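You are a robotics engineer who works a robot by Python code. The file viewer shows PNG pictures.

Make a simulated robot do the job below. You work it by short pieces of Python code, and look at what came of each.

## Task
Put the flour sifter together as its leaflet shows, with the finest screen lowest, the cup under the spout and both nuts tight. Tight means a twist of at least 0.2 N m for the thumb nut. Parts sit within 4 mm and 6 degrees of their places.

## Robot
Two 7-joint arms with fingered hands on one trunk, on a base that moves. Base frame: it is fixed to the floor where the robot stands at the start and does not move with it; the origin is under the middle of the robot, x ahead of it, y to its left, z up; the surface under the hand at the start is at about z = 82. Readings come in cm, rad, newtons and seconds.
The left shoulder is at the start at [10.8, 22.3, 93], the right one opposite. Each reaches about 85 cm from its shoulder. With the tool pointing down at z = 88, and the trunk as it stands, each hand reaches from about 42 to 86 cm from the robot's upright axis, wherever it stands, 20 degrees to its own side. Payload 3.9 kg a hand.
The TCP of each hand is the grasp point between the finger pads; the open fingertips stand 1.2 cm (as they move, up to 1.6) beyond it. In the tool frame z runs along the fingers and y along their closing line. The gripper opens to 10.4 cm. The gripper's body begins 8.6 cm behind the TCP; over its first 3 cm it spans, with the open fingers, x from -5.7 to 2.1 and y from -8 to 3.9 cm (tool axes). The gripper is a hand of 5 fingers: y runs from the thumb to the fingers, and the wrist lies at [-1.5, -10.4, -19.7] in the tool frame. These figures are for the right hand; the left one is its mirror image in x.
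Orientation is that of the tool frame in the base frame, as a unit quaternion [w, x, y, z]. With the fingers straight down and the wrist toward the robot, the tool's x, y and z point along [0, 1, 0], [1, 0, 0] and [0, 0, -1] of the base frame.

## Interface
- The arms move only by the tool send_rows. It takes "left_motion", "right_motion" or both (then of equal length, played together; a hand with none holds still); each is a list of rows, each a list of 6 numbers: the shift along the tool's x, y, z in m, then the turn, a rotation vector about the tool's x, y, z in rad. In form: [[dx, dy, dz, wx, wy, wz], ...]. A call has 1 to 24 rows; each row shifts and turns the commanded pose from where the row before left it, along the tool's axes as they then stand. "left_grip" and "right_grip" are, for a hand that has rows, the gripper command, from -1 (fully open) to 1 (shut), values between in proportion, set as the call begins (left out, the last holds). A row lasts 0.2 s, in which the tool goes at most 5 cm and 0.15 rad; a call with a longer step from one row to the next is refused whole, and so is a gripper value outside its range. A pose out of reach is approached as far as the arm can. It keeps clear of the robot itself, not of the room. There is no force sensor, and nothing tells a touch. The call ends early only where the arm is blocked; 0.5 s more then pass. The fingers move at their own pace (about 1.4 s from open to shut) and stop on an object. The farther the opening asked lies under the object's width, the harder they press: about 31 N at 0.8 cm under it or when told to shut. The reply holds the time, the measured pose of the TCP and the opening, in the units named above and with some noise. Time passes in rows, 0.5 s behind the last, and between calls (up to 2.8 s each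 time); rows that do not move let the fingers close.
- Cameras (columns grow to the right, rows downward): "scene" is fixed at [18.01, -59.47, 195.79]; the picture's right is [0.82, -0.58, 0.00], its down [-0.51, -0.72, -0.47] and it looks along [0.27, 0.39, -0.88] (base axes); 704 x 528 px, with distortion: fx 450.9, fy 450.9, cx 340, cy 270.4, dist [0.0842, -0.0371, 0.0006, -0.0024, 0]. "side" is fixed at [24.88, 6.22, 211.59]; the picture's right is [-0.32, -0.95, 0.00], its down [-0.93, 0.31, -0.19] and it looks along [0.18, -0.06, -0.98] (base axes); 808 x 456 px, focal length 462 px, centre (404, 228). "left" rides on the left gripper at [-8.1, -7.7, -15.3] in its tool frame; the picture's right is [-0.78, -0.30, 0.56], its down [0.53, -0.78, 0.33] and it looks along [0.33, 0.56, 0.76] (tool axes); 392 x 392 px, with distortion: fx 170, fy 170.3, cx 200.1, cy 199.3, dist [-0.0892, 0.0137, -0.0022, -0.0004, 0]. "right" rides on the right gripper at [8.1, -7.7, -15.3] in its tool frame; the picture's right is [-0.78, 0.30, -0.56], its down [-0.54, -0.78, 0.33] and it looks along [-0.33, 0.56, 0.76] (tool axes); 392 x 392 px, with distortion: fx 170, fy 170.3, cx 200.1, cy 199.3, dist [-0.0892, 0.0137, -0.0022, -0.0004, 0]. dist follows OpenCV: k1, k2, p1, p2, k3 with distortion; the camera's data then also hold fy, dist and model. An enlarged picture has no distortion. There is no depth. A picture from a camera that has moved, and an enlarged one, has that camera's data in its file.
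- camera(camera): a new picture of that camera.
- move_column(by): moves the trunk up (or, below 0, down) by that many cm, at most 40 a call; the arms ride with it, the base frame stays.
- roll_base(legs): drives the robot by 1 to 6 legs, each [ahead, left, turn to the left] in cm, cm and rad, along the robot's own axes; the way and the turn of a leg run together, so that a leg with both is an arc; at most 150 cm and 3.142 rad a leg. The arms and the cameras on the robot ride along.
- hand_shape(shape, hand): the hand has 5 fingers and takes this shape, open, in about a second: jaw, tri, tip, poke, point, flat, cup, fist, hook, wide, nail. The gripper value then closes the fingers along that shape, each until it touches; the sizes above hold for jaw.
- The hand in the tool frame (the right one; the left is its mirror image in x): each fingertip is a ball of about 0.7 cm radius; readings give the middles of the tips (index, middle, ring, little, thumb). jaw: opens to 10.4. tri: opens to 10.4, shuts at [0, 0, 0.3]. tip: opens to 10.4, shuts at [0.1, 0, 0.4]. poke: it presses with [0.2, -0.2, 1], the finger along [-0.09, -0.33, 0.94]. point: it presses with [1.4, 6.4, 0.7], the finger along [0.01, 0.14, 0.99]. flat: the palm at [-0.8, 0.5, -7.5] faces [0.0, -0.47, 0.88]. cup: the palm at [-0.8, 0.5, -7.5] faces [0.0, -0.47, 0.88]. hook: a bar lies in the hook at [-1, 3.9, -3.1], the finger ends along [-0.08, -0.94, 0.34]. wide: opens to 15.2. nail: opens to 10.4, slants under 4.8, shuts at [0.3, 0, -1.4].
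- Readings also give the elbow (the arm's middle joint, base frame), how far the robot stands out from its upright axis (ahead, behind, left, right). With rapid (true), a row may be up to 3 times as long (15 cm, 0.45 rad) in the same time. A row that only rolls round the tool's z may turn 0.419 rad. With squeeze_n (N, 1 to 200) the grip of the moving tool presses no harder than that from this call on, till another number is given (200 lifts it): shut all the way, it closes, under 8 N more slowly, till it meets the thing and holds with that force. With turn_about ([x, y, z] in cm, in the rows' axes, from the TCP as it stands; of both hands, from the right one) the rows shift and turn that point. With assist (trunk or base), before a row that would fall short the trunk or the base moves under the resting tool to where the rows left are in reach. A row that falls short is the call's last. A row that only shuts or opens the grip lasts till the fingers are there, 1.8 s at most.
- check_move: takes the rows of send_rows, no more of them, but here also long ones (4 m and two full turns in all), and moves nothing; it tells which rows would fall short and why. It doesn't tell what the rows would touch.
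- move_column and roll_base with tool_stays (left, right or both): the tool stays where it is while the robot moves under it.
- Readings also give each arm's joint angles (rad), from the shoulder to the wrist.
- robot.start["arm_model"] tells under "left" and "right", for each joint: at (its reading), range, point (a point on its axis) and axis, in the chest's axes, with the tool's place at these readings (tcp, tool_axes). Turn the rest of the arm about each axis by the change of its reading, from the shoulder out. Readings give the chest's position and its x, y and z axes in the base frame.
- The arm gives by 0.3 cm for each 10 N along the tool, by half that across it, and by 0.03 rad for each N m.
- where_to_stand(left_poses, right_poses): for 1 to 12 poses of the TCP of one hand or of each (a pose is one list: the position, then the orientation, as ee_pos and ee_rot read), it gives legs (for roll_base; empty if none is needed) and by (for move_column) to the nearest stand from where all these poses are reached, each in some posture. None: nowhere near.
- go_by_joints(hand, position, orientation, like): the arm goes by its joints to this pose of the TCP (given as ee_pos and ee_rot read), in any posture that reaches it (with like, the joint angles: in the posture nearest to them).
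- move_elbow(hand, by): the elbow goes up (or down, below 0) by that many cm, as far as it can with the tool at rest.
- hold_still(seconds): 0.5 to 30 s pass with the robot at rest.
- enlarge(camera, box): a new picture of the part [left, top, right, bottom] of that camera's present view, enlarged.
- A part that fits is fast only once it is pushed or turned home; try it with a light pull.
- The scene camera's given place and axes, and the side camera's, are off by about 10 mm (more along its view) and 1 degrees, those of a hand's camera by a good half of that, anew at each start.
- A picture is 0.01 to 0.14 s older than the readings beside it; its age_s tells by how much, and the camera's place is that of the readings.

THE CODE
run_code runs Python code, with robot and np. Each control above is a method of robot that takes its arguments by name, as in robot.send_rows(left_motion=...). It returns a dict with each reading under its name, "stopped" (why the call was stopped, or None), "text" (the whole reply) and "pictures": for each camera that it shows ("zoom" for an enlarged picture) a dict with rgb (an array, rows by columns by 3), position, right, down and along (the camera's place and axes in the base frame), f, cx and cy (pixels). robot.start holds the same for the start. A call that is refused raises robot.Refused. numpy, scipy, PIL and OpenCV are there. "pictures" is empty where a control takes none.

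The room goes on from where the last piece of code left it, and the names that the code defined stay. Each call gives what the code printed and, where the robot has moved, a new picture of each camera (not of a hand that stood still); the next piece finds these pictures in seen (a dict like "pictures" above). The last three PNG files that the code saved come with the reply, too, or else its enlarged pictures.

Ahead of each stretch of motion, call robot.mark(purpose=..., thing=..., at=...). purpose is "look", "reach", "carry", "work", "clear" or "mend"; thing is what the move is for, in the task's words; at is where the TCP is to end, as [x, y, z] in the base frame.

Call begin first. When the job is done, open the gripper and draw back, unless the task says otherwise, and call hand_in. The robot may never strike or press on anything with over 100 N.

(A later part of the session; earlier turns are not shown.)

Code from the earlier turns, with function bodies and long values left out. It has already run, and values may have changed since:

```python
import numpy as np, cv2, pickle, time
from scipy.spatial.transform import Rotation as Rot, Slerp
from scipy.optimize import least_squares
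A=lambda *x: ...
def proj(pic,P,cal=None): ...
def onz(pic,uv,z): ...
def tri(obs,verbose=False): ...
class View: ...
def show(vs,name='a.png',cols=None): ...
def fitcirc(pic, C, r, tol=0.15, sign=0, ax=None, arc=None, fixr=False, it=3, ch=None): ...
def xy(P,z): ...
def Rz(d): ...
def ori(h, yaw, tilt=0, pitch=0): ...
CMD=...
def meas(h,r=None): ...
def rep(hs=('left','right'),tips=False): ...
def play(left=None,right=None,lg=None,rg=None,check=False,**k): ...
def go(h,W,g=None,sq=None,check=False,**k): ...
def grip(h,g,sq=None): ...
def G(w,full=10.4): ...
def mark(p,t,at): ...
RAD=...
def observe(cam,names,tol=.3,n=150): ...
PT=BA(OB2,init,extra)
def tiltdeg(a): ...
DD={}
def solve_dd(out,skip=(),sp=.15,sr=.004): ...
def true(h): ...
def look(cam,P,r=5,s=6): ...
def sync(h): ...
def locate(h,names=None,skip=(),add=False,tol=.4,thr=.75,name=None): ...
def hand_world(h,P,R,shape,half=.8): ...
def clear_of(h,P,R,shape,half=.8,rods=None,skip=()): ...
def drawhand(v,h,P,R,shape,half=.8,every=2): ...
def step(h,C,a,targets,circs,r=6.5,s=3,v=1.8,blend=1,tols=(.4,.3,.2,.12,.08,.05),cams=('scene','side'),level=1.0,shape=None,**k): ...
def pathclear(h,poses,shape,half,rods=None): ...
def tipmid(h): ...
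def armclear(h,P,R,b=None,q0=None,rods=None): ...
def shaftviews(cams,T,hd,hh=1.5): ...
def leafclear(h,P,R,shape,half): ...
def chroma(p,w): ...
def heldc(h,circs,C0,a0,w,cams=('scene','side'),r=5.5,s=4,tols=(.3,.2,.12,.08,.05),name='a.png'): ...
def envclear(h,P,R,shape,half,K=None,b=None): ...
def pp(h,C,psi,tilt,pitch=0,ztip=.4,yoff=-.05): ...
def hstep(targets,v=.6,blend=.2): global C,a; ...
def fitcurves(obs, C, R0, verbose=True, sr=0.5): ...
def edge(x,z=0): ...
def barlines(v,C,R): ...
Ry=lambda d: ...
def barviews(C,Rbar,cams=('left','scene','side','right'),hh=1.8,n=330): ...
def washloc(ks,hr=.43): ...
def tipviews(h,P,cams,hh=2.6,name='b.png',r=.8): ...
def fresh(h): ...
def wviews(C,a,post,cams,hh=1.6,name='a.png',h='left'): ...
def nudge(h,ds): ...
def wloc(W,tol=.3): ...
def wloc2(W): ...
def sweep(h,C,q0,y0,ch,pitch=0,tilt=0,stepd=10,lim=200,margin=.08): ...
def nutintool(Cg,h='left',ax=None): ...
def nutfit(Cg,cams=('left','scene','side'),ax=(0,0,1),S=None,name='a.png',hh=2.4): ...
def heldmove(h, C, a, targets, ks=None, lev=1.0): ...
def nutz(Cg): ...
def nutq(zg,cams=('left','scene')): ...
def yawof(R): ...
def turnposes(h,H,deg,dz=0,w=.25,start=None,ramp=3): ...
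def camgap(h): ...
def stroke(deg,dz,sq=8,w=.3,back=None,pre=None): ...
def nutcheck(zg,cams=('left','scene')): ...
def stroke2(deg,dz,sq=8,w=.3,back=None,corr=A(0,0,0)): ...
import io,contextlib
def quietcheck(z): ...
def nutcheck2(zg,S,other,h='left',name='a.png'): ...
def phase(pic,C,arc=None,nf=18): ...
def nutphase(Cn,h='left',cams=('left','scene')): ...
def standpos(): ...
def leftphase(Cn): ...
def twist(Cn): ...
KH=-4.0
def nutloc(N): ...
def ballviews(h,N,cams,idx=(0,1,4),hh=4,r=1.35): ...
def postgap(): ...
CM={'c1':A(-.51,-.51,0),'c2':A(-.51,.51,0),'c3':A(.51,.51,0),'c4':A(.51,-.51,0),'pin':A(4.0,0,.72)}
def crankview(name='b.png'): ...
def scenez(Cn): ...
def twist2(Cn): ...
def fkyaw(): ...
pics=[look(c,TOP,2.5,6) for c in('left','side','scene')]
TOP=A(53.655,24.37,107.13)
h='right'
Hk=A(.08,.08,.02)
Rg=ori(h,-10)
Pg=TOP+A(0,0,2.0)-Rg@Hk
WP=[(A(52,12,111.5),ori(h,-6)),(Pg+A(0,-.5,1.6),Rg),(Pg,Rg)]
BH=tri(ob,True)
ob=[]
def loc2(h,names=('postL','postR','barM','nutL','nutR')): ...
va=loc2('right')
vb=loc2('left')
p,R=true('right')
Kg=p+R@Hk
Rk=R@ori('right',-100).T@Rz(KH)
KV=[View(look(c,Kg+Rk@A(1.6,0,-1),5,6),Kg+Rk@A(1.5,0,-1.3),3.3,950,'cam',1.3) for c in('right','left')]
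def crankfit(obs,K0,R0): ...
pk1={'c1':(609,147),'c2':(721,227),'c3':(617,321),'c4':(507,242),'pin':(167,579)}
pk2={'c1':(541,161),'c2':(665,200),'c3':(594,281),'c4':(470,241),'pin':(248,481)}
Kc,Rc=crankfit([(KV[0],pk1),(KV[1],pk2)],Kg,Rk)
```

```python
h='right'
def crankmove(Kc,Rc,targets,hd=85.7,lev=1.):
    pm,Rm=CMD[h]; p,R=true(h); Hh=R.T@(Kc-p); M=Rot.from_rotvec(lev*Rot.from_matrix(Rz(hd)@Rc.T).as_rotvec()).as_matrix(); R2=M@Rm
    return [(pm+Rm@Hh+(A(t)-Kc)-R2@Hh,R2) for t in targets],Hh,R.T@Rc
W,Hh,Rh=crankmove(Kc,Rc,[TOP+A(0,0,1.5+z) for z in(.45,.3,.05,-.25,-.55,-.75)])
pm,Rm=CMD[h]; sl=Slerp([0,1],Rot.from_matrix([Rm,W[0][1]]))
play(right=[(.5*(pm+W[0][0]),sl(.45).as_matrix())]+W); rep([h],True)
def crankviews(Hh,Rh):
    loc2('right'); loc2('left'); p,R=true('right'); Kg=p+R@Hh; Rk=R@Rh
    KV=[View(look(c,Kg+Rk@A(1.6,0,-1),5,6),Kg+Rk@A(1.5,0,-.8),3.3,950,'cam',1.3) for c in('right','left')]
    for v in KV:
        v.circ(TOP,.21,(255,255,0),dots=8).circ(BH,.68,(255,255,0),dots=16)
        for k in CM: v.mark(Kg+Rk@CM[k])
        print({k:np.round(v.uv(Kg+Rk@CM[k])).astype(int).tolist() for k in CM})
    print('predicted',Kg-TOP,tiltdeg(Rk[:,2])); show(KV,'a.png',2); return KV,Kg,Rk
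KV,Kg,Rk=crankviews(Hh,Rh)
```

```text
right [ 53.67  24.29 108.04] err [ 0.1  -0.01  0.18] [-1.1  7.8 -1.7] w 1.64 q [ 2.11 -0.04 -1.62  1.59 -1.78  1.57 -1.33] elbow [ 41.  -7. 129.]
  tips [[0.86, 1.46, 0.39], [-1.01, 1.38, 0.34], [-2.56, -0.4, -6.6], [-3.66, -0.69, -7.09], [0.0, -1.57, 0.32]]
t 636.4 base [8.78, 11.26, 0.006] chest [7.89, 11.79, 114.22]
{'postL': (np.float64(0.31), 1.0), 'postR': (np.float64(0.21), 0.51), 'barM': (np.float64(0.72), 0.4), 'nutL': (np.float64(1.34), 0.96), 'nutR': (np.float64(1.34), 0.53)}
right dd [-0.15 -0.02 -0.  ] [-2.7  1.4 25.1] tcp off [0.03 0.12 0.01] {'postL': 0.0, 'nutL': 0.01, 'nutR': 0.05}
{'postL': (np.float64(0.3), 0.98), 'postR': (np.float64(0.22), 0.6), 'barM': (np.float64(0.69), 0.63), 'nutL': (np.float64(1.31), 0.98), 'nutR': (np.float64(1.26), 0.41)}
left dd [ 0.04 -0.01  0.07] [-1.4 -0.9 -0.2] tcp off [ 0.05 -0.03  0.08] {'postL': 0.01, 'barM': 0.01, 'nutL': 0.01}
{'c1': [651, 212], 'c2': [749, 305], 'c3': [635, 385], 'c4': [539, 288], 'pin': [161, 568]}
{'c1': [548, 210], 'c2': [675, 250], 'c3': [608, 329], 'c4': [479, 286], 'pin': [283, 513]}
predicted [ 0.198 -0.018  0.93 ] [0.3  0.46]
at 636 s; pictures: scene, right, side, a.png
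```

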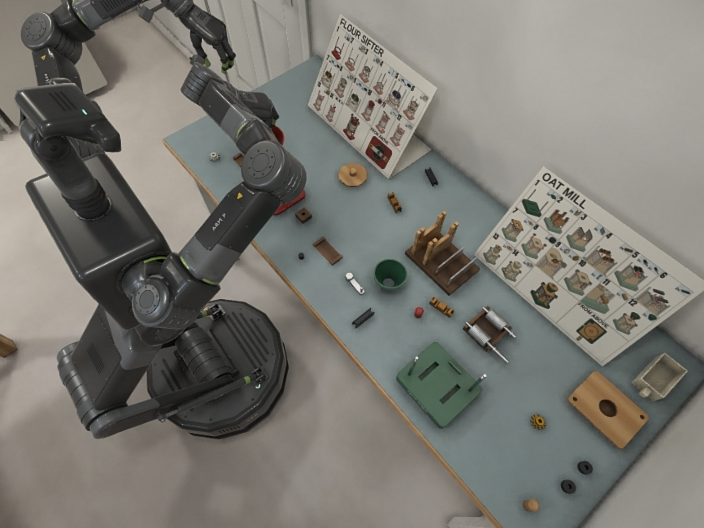

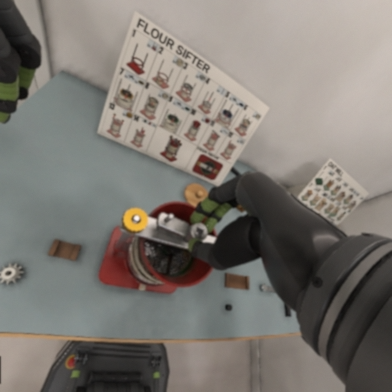

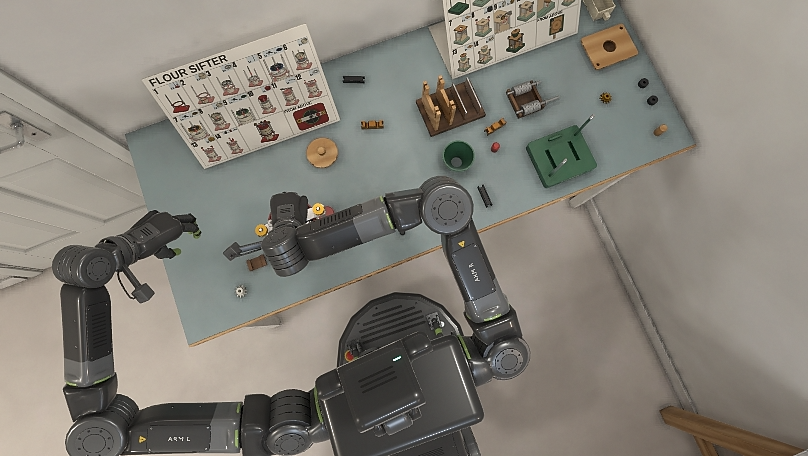

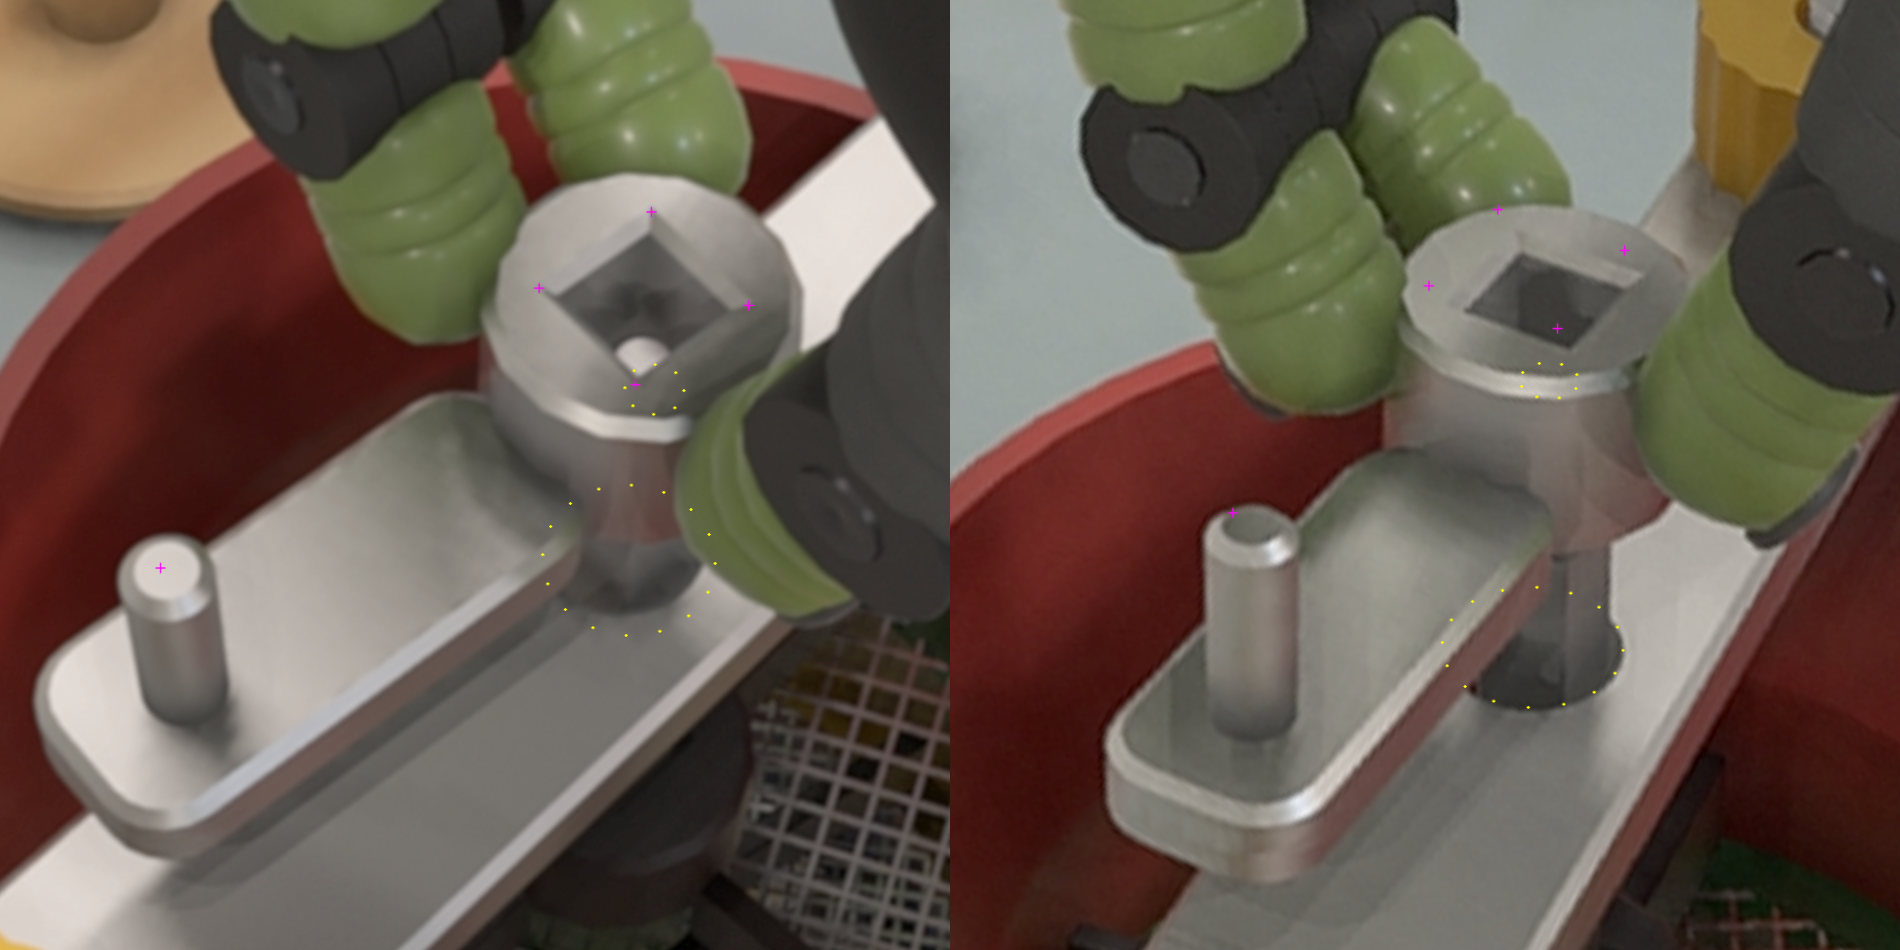

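```python
h='right'
pk1={'c1':(652,213),'c2':(749,306),'c3':(638,384),'c4':(541,291),'pin':(165,571)}
pk2={'c1':(568,230),'c2':(696,273),'c3':(620,350),'c4':(495,308),'pin':(301,526)}
raw1={k:KV[0].obs(uv) for k,uv in pk1.items()}; rawBH=KV[0].obs(KV[0].uv(BH)+A(-9,-24)); rawT=KV[0].obs((643,362))
DD.pop(h,None); o,_=observe(h,['postL','nutL'],.35); o['barM']=rawBH+(.04,); PT['_tip']=TOP; o['_tip']=rawT+(.03,); solve_dd(o)
pk1={k:KV[0].uv(onz(x[0],x[1],108)) for k,x in raw1.items()}
Kc,Rc=crankfit([(KV[0],pk1),(KV[1],pk2)],Kg,Rk); print('top',Kc-TOP,'bottom',Kc-1.5*Rc[:,2]-TOP)
p,R=true(h); print(R.T@(Kc-p))
```

```text
right dd [-0.04  0.06 -0.21] [ 2.2  1.2 -0.7] tcp off [-0.06  0.09 -0.23] {'postL': 0.01, 'nutL': 0.0, 'barM': 0.01, '_tip': 0.01}
hub [ 53.694  24.369 107.925] tilt [ 0.22 -0.58] heading 86.7 rms 0.014 sd [0.008 0.011 0.013] [0.2 0.6 0.2]
top [ 0.039 -0.001  0.795] bottom [ 0.034  0.014 -0.705]
[0.136 0.12  0.002]
at 636 s; pictures: 5128_zoom.png, 5130_zoom.png
```

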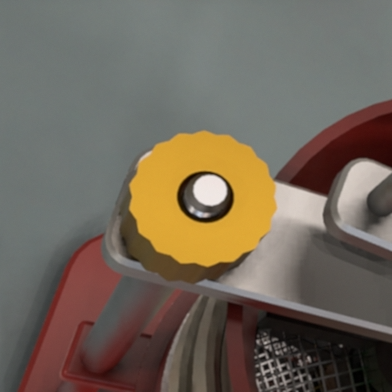

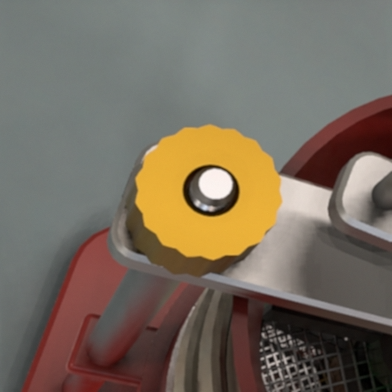

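```python
h='right'
W,Hh,Rh=crankmove(Kc,Rc,[xy(TOP,z) for z in(107.75,107.45,107.15,106.85,106.55,106.3,106.12,106.05)],lev=.6)
mark('work','crank',W[-1][0])
play(right=W); rep([h],True)
def loc2(h,names=('postL','barM','nutL')):
    with contextlib.redirect_stdout(io.StringIO()): fresh(h)
    DD.pop(h,None); o,v=observe(h,list(names),.35)
    good={k:x for k,x in o.items() if x[5]>.55 and abs(x[4]-RAD[k])<.03}
    solve_dd(good); return v
KV,Kg,Rk=crankviews(Hh,Rh)
```

```text
right [ 53.47  24.3  106.25] err [-0.06 -0.    0.26] [0.4 3.6 0.9] w 1.73 q [ 2.05 -0.04 -1.61  1.61 -1.85  1.61 -1.3 ] elbow [ 42.  -7. 126.]
  tips [[0.92, 1.44, 0.3], [-1.01, 1.38, 0.34], [-2.56, -0.4, -6.6], [-3.66, -0.69, -7.09], [-0.07, -1.21, 0.24]]
t 638.3 base [8.78, 11.26, 0.006] chest [8.01, 11.82, 113.97]
right dd [-0.01  0.05 -0.01] [0.6 0.2 0.2] tcp off [-0.01  0.06 -0.01] {'postL': 0.01, 'nutL': 0.01}
left dd [ 0.05 -0.04  0.07] [-1.4 -1.1  0.2] tcp off [ 0.07 -0.06  0.08] {'postL': 0.01, 'nutL': 0.01}
{'c1': [650, 212], 'c2': [748, 304], 'c3': [636, 384], 'c4': [539, 288], 'pin': [166, 567]}
{'c1': [553, 204], 'c2': [679, 250], 'c3': [610, 331], 'c4': [482, 284], 'pin': [283, 527]}
predicted [-0.013 -0.01  -0.992] [-0.15 -0.11]
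at 638 s; pictures: scene, right, side, a.png
```

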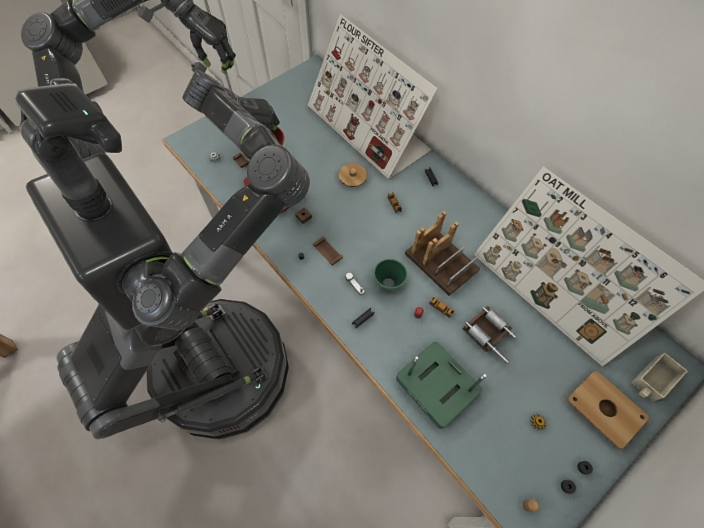

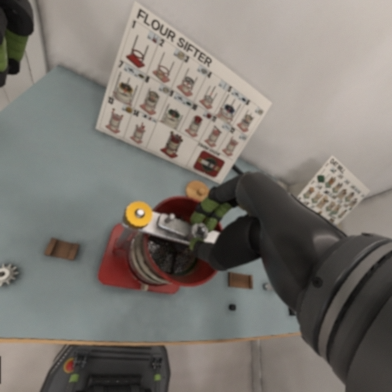

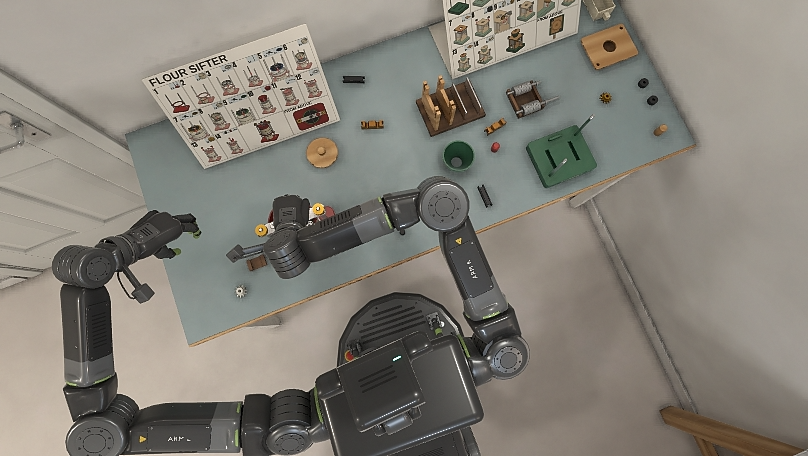

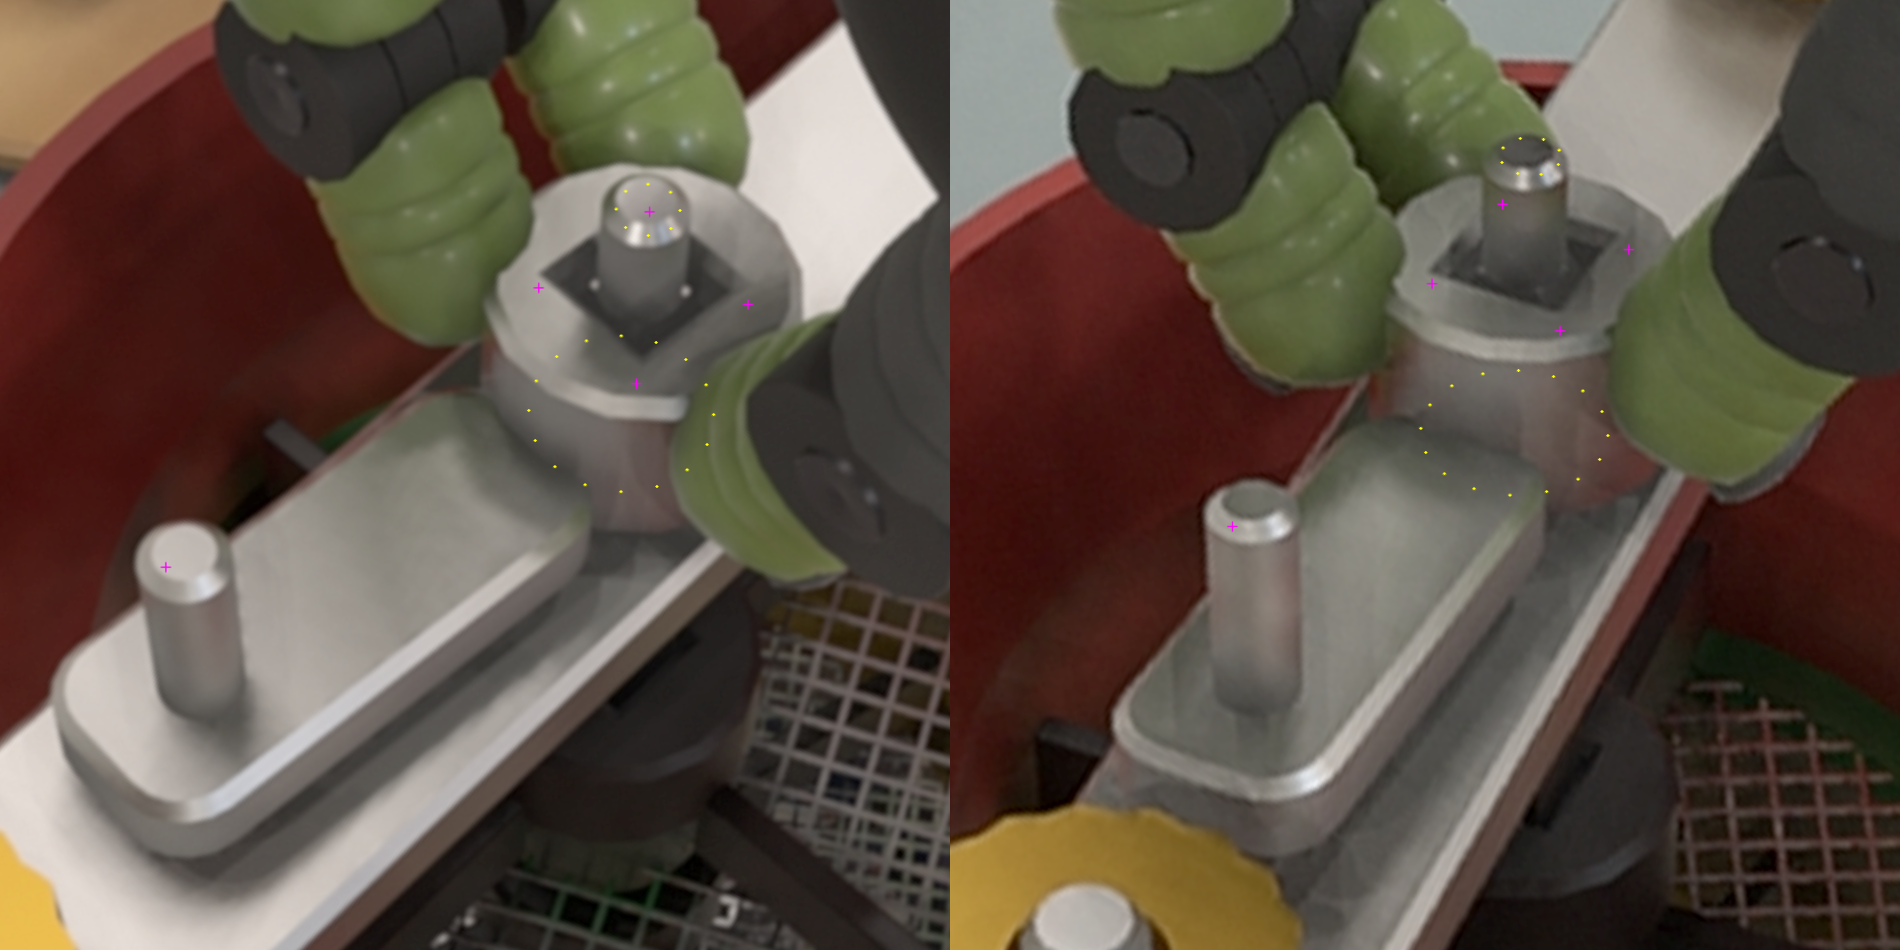

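```python
pk1={'c2':(742,280),'c3':(640,358),'c4':(539,272),'pin':(185,551)}
pk2={'c2':(670,232),'c3':(606,309),'c4':(480,274),'pin':(305,499)}
Kc,Rc=crankfit([(KV[0],pk1),(KV[1],pk2)],Kg,Rk); print('top',Kc-TOP,'bottom z',(Kc-1.5*Rc[:,2])[2],'bar',BH[2])
p,R=true(h); print(R.T@(Kc-p))
vs=[View(look(c,xy(TOP,105.5),5,6),xy(TOP,105.2)+A(0,1.5,0),3.6,900,'cam',1.6) for c in('scene','side')]; show(vs,'a.png')
```

```text
hub [ 53.746  24.275 106.177] tilt [ 2.23 -2.38] heading 89.6 rms 0.014 sd [0.009 0.013 0.017] [0.2 0.7 0.2]
top [ 0.091 -0.095 -0.953] bottom z 104.67912556692859 bar 104.55784164338647
[ 0.072  0.238 -0.037]
at 638 s; pictures: a.png
```

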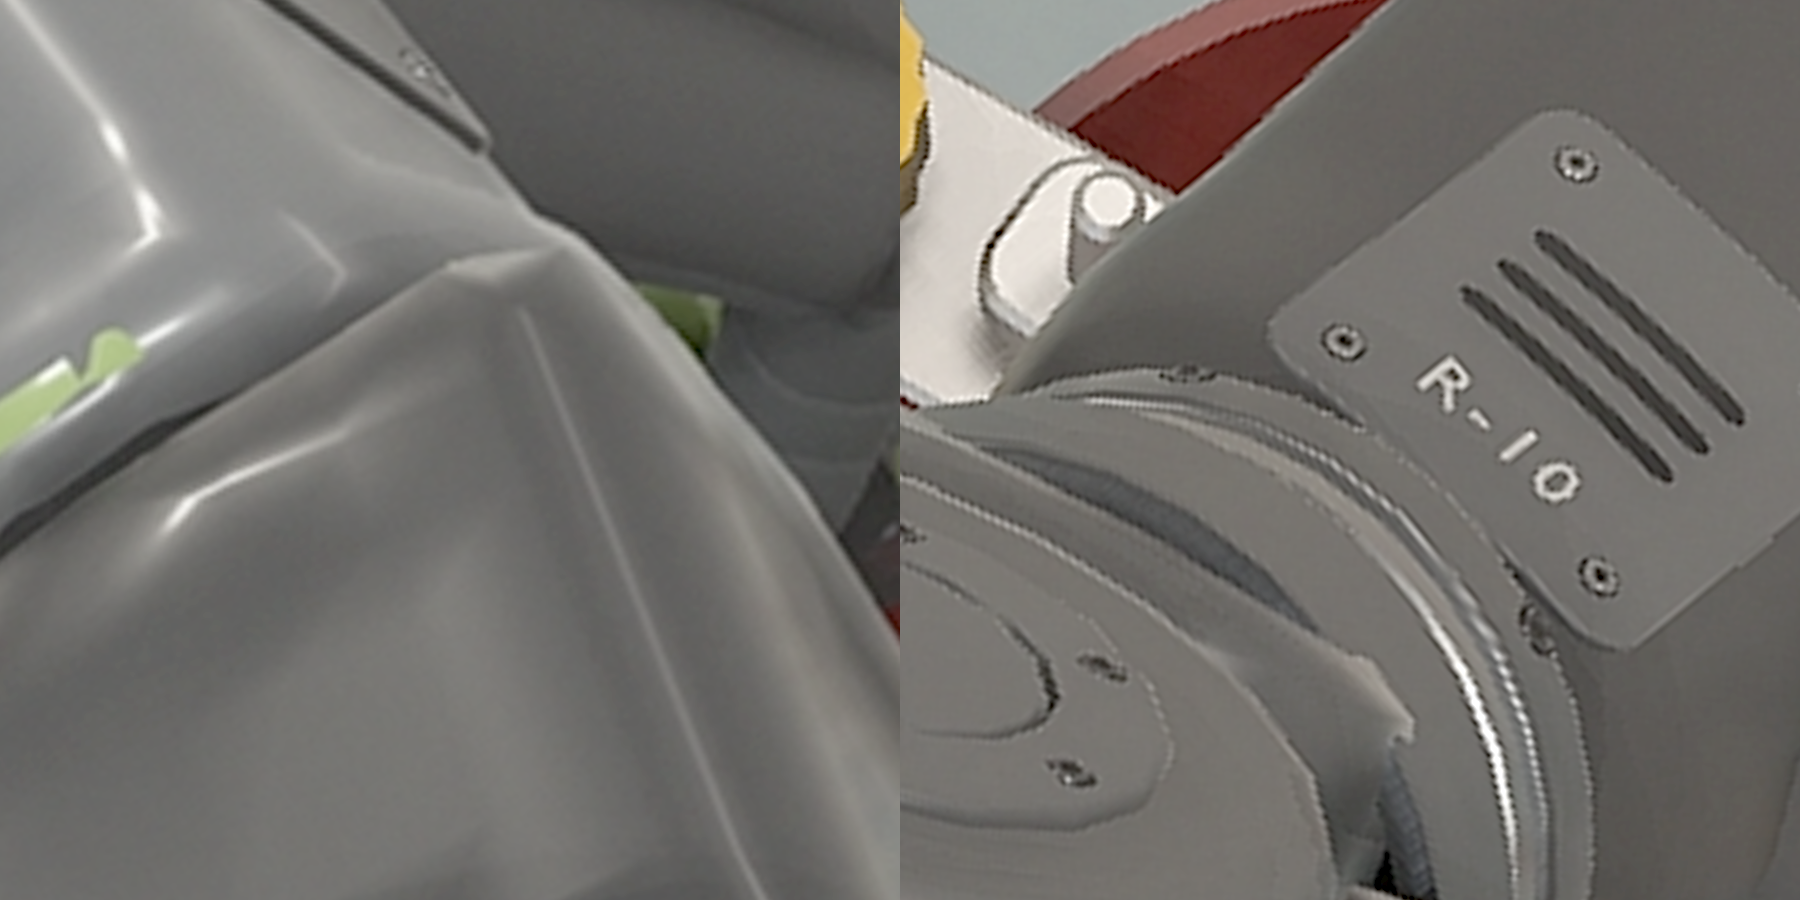

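```python
import inspect
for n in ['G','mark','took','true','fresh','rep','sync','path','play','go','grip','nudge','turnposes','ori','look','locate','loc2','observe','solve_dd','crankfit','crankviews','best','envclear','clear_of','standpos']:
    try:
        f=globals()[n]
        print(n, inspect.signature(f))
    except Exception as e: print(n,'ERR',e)
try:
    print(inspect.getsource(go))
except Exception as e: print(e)
rep(('left','right'))
from PIL import Image
for c in ['scene','side','left','right']:
    r=robot.camera(camera=c)
    seen[c]=r['pictures'][c]
ims=[Image.fromarray(seen[c]['rgb']) for c in ['scene','side','left','right']]
W=Image.new('RGB',(1512,920))
W.paste(ims[0],(0,0));W.paste(ims[1],(704,0));W.paste(ims[2],(0,528));W.paste(ims[3],(400,528))
W.save('all.png')
```

```text
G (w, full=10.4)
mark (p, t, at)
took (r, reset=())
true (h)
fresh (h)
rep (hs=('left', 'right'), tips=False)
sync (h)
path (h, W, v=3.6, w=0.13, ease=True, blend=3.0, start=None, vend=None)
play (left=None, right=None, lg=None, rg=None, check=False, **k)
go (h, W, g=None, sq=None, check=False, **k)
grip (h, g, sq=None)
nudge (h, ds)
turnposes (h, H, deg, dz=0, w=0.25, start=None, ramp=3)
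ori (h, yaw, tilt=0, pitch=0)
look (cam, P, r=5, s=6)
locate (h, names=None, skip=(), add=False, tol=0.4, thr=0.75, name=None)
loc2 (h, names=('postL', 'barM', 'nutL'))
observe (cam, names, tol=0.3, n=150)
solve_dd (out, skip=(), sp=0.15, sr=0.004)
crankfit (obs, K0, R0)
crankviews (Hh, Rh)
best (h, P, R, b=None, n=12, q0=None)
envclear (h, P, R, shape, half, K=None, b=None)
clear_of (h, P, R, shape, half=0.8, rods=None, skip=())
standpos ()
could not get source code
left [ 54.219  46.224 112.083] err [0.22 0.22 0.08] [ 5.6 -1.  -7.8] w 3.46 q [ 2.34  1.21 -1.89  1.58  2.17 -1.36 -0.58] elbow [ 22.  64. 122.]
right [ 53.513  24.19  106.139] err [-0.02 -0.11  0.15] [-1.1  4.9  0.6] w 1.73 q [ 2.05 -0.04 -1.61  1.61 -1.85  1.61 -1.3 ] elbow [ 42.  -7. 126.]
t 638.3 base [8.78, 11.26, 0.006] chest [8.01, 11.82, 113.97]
at 638 s; pictures: all.png
```

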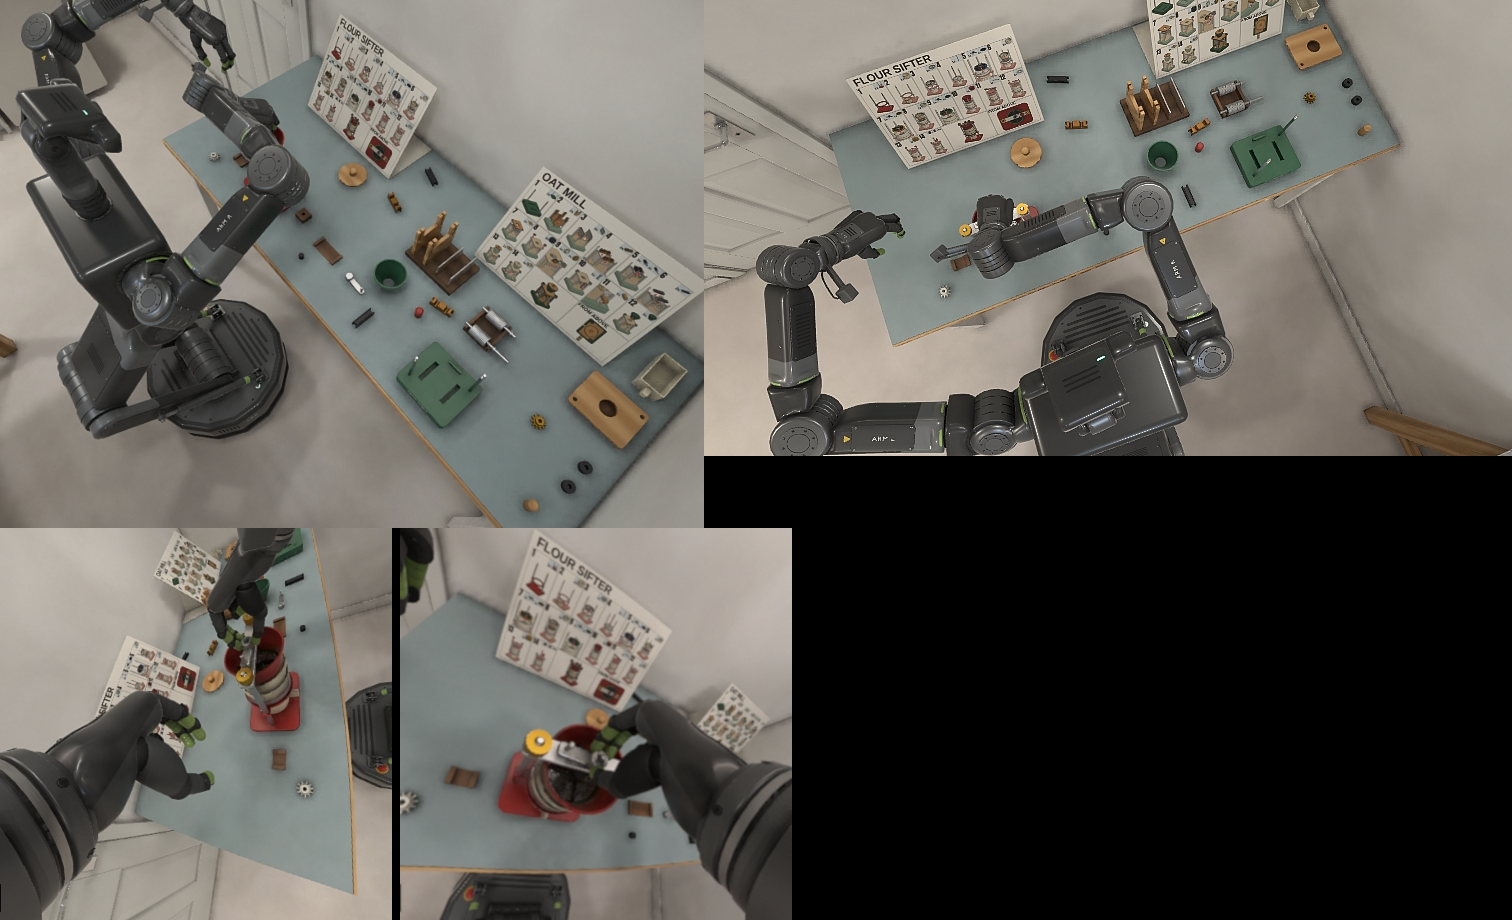

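```python
r=robot.enlarge(camera='side',box=[140,20,350,175]); Image.fromarray(r['pictures']['zoom']['rgb']).save('l1.png'); print(r['pictures']['zoom']['rgb'].shape)
r=robot.enlarge(camera='side',box=[185,110,295,175]); Image.fromarray(r['pictures']['zoom']['rgb']).save('l2.png')
r=robot.enlarge(camera='side',box=[245,85,350,150]); Image.fromarray(r['pictures']['zoom']['rgb']).save('l3.png')
```

```text
(456, 808, 3)
at 638 s; pictures: l1.png, l2.png, l3.png
```

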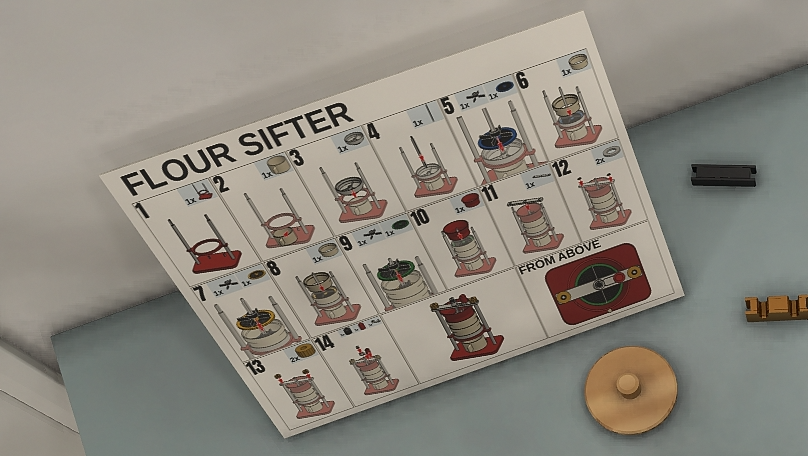

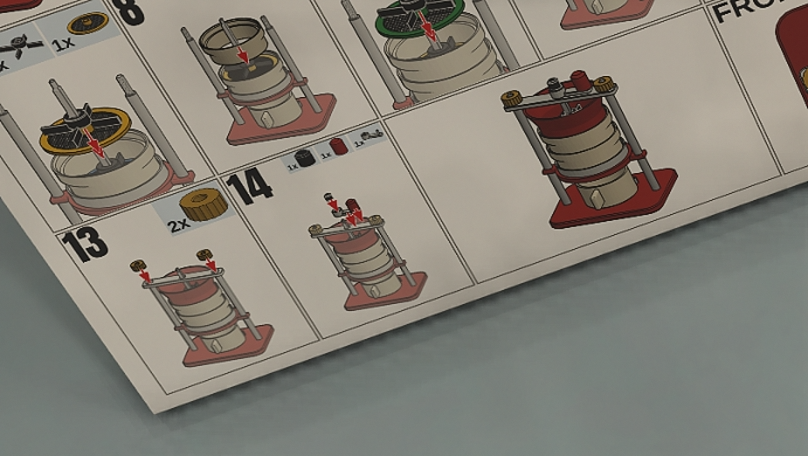

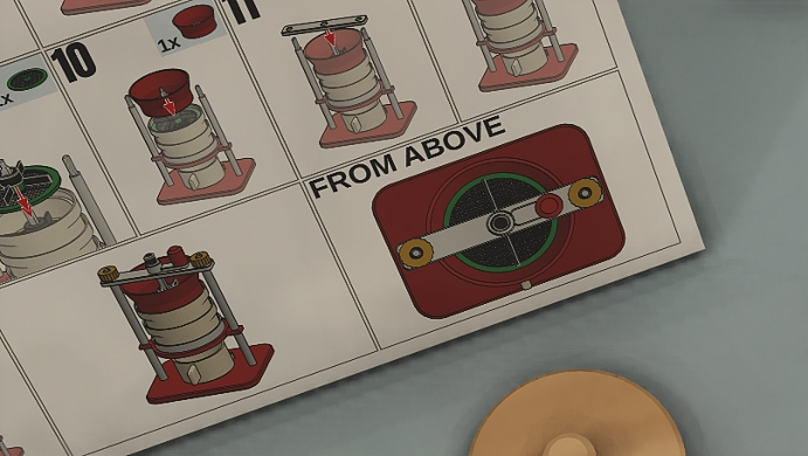

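```python
import dis
print(CM)
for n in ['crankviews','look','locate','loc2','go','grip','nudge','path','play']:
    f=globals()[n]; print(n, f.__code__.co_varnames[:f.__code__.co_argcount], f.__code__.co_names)
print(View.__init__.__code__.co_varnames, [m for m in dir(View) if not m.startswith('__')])
C=A([53.7,25.5,105.3]) if callable(A) else None
pl=look('left',C,r=6); pr=look('right',C,r=6)
print(type(pl), pl.keys() if hasattr(pl,'keys') else None)
```

```text
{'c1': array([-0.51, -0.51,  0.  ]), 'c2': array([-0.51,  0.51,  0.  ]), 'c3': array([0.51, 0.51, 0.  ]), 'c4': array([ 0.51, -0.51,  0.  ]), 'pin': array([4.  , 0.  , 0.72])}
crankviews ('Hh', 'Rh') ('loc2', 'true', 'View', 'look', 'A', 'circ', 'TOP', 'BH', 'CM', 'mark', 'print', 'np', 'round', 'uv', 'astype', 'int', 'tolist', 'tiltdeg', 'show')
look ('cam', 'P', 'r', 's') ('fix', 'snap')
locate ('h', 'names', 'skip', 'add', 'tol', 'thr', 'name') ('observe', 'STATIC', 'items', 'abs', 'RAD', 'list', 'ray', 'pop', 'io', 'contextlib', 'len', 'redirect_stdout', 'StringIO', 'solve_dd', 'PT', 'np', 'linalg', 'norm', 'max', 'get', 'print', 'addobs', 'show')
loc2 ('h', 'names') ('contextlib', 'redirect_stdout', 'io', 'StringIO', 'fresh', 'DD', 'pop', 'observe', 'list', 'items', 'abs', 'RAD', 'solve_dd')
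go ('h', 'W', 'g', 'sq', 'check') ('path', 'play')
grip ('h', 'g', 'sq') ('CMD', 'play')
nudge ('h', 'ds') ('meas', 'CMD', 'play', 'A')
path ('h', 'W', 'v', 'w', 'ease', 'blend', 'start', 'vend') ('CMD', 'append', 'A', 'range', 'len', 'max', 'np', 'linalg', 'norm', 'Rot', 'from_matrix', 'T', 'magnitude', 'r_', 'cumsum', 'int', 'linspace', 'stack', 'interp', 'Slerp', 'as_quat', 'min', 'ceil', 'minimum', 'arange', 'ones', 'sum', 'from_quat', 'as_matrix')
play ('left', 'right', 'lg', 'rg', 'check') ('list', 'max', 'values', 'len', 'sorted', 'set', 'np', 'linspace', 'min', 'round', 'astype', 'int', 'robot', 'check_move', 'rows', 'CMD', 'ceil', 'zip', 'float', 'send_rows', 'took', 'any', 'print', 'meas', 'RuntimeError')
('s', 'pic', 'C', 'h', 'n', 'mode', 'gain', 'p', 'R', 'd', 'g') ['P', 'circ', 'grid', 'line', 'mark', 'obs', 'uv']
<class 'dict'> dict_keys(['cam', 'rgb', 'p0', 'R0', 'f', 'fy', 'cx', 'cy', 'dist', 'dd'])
at 638 s; pictures: 5172_zoom.png, 5173_zoom.png, 5174_zoom.png
```

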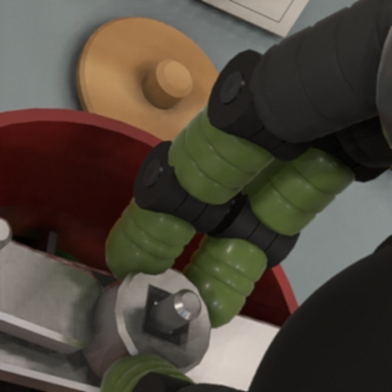

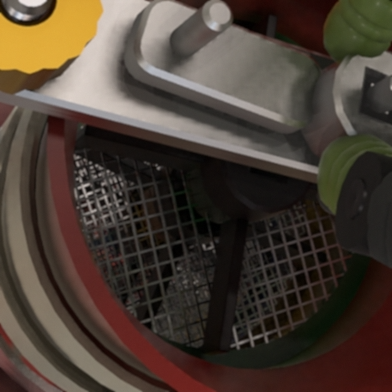

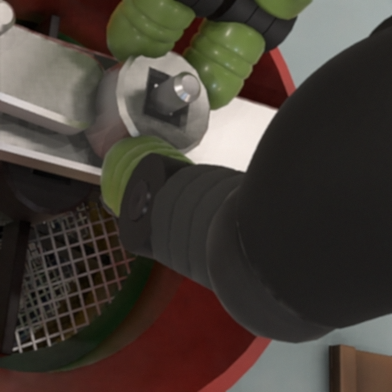

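```python
T=sync('right')
mark('clear','crank',meas('right')[0] if False else CMD['right'][0])
grip('right',G(3.2))
rep(('right',),tips=True)
C=A([53.7,25.8,105.5])
pl=look('left',C,r=6); pr=look('right',C,r=6)
vs=[View(pl,C,4.5,700,'cam'),View(pr,C,4.5,700,'cam')]
show(vs,'v.png',2)
```

```text
right [ 53.46  24.3  106.27] err [-0.05  0.11  0.13] [ 1.5 -1.4  0.3] w 3.14 q [ 2.05 -0.04 -1.61  1.61 -1.85  1.61 -1.3 ] elbow [ 42.  -7. 127.]
  tips [[0.91, 2.18, 0.4], [-0.87, 2.23, 0.46], [-2.45, -0.7, -5.63], [-3.6, -0.92, -6.2], [-0.04, -2.4, 0.22]]
t 639.8 base [8.78, 11.26, 0.006] chest [7.99, 11.82, 113.99]
at 640 s; pictures: scene, right, side, v.png
```

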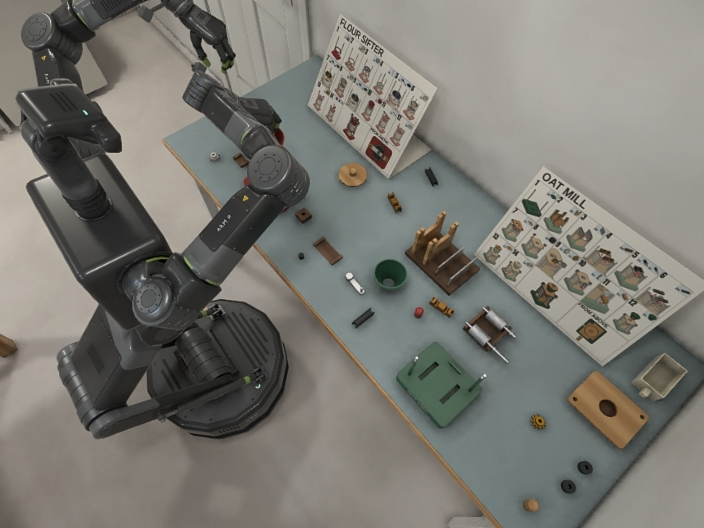

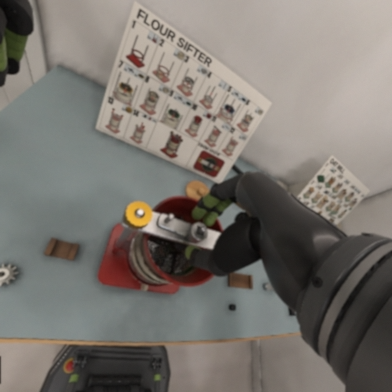

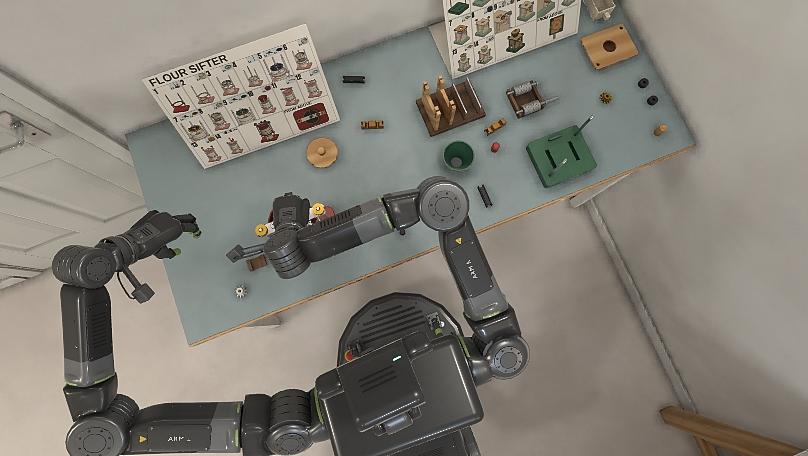

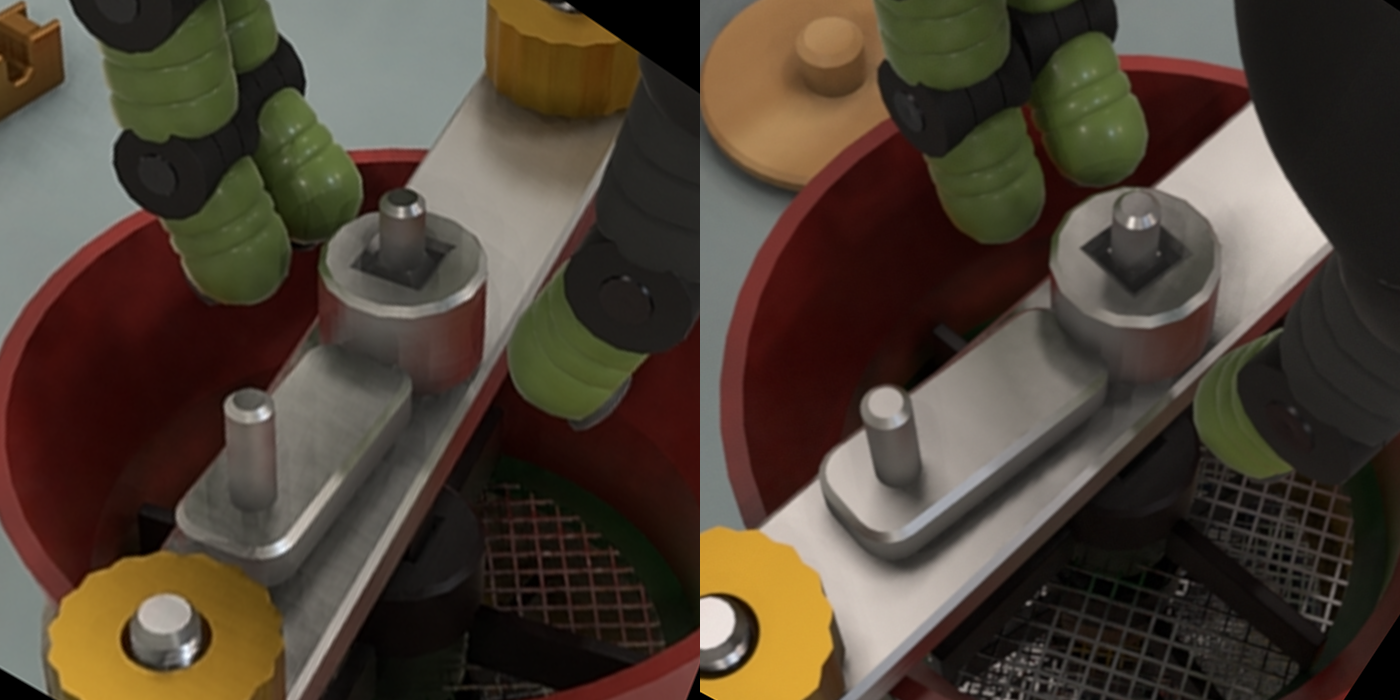

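```python
loc2('left'); loc2('right')
PIN0=A([53.7,28.4,106.75])
pics={}
vs=[]
for nm,C in [('pin',PIN0),('top',TOP)]:
    for cam in ['left','right']:
        p=look(cam,C,r=2); pics[nm,cam]=p
        v=View(p,C,1.5,500,'cam'); v.circ(C,0.22); v.circ(C-A([0,0,0.08]),0.3); vs.append(v)
show(vs,'v.png',2)
print(PT.keys(), RAD)
```

```text
(s, pic, C, h, n=400, mode='top', gain=1.0)
left dd [ 0.05 -0.04  0.06] [-1.3 -1.2  0.3] tcp off [ 0.07 -0.05  0.08] {'postL': 0.01, 'nutL': 0.01}
right dd [-0.01  0.03 -0.01] [0.4 0.2 0.1] tcp off [-0.02  0.04 -0.01] {'postL': 0.01, 'nutL': 0.01}
dict_keys(['blue', 'yellow', 'green', 'barM', 'barR', 'barL', 'padA', 'padB', 'padC', 'postR', 'postL', 'shaft', 'nut1', 'nut2', 'funnel', 'crank', 'washR', 'washL', 'knob', 'bh1', 'bh2', 'gp1', 'cap', 'blueR', 'yellowR', 'greenR', 'lfBR', 'lfBL', 'lid', 'tc', '_lf0', '_lf1', '_lf2', '_lf3', '_lf4', '_lf5', '_lf6', '_lf7', '_lf8', '_lf9', 's1', 's2', 's3', 's4', 'index', 'middle', 'thumb', 'ring', 'ring1', 'ring2', 'hopper', 'funR', 'stR', 'cup0', 'cup', 'fhub', 'r1', 'yhub', 'r2', 'washL0', '_n', 'nutR', '_c1', '_c2', '_c3', '_c4', '_pin', 'nutL', '_tip']) {'blue': 1.0, 'yellow': 1.0, 'green': 1.0, 'barM': 0.68, 'barR': 0.58, 'barL': 0.58, 'padA': 1.25, 'padB': 1.25, 'padC': 1.25, 'postR': 0.3, 'postL': 0.3, 'shaft': 0.21, 'nut1': 0.51, 'nut2': 0.51, 'funnel': 0.8, 'crank': 1.01, 'washR': 0.8, 'washL': 0.8, 'knob': 0.7, 'bh1': 0.48, 'bh2': 0.48, 'gp1': 0.3, 'cap': 0.61, 'cup': 4.0, 'hopper': 5.775, 'ring1': 5.28, 'ring2': 5.28, 'funR': 5.285, 'stR': 5.78, 'blueR': 3.98, 'yellowR': 3.98, 'greenR': 3.98, 'fhub': 0.8, 'r1': 5.29, 'yhub': 1.0, 'r2': 5.28, 'nutL': 1.319, 'nutR': 1.319, 'lid': 1.2}
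at 640 s; pictures: v.png
```

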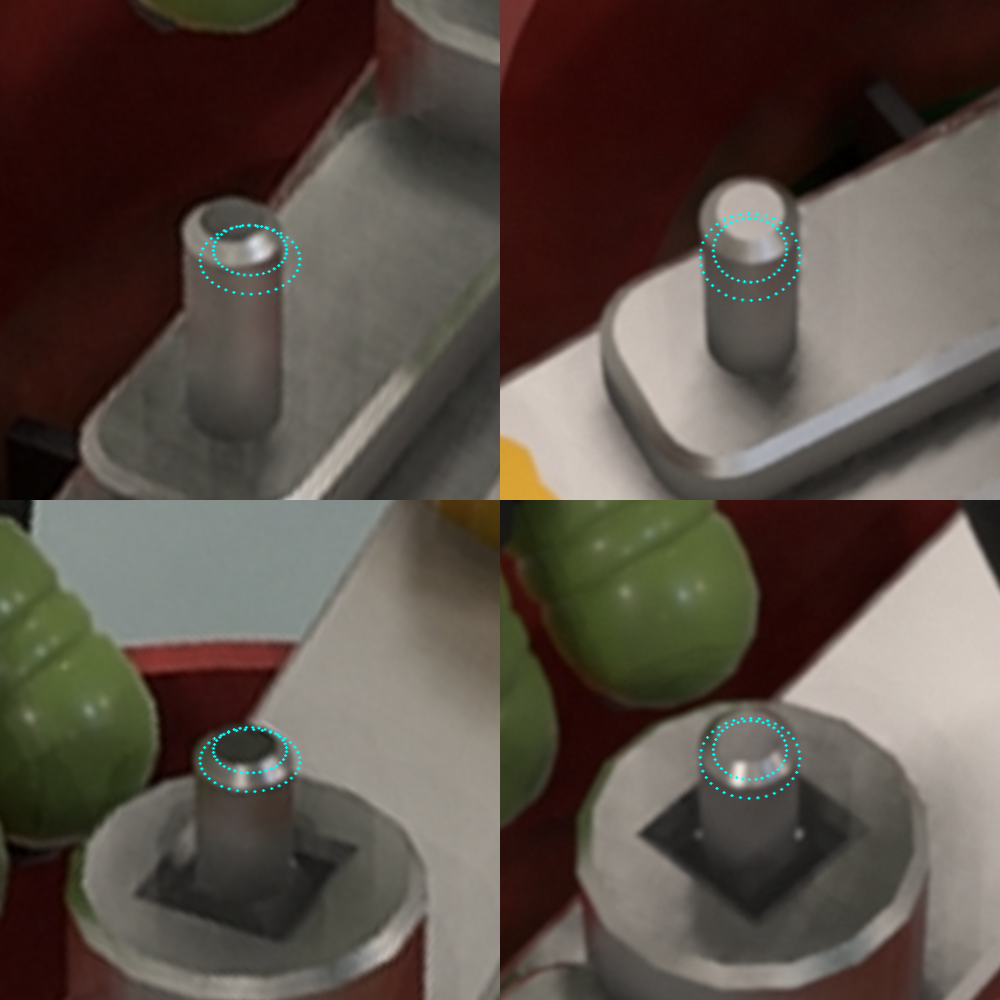

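```python
pin=tri([vs[0].obs((233,218)),vs[1].obs((251,208))],verbose=True); print('pin',pin)
top=tri([vs[2].obs((245,245)),vs[3].obs((247,242))],verbose=True); print('top',top)
for a,b in [((138,391),(140,331)),((280,441),(257,420)),((357,347),(368,329))]:
    print(tri([vs[2].obs(a),vs[3].obs(b)],verbose=True))
pb=tri([vs[0].obs((235,410)),vs[1].obs((252,338))],verbose=True); print('pin base',pb)
```

```text
tri [ 53.899  28.265 106.822] miss [0.01 0.01]
pin [ 53.899  28.265 106.822]
tri [ 53.705  24.337 107.13 ] miss [0.003 0.003]
top [ 53.705  24.337 107.13 ]
tri [ 54.254  24.724 106.097] miss [0.009 0.009]
[ 54.254  24.724 106.097]
tri [ 53.308  24.701 106.006] miss [0.002 0.002]
[ 53.308  24.701 106.006]
tri [ 53.209  23.752 106.064] miss [0.001 0.001]
[ 53.209  23.752 106.064]
tri [ 53.874  28.278 105.206] miss [0.001 0.001]
pin base [ 53.874  28.278 105.206]
at 640 s; pictures: none, as the robot has not moved
```

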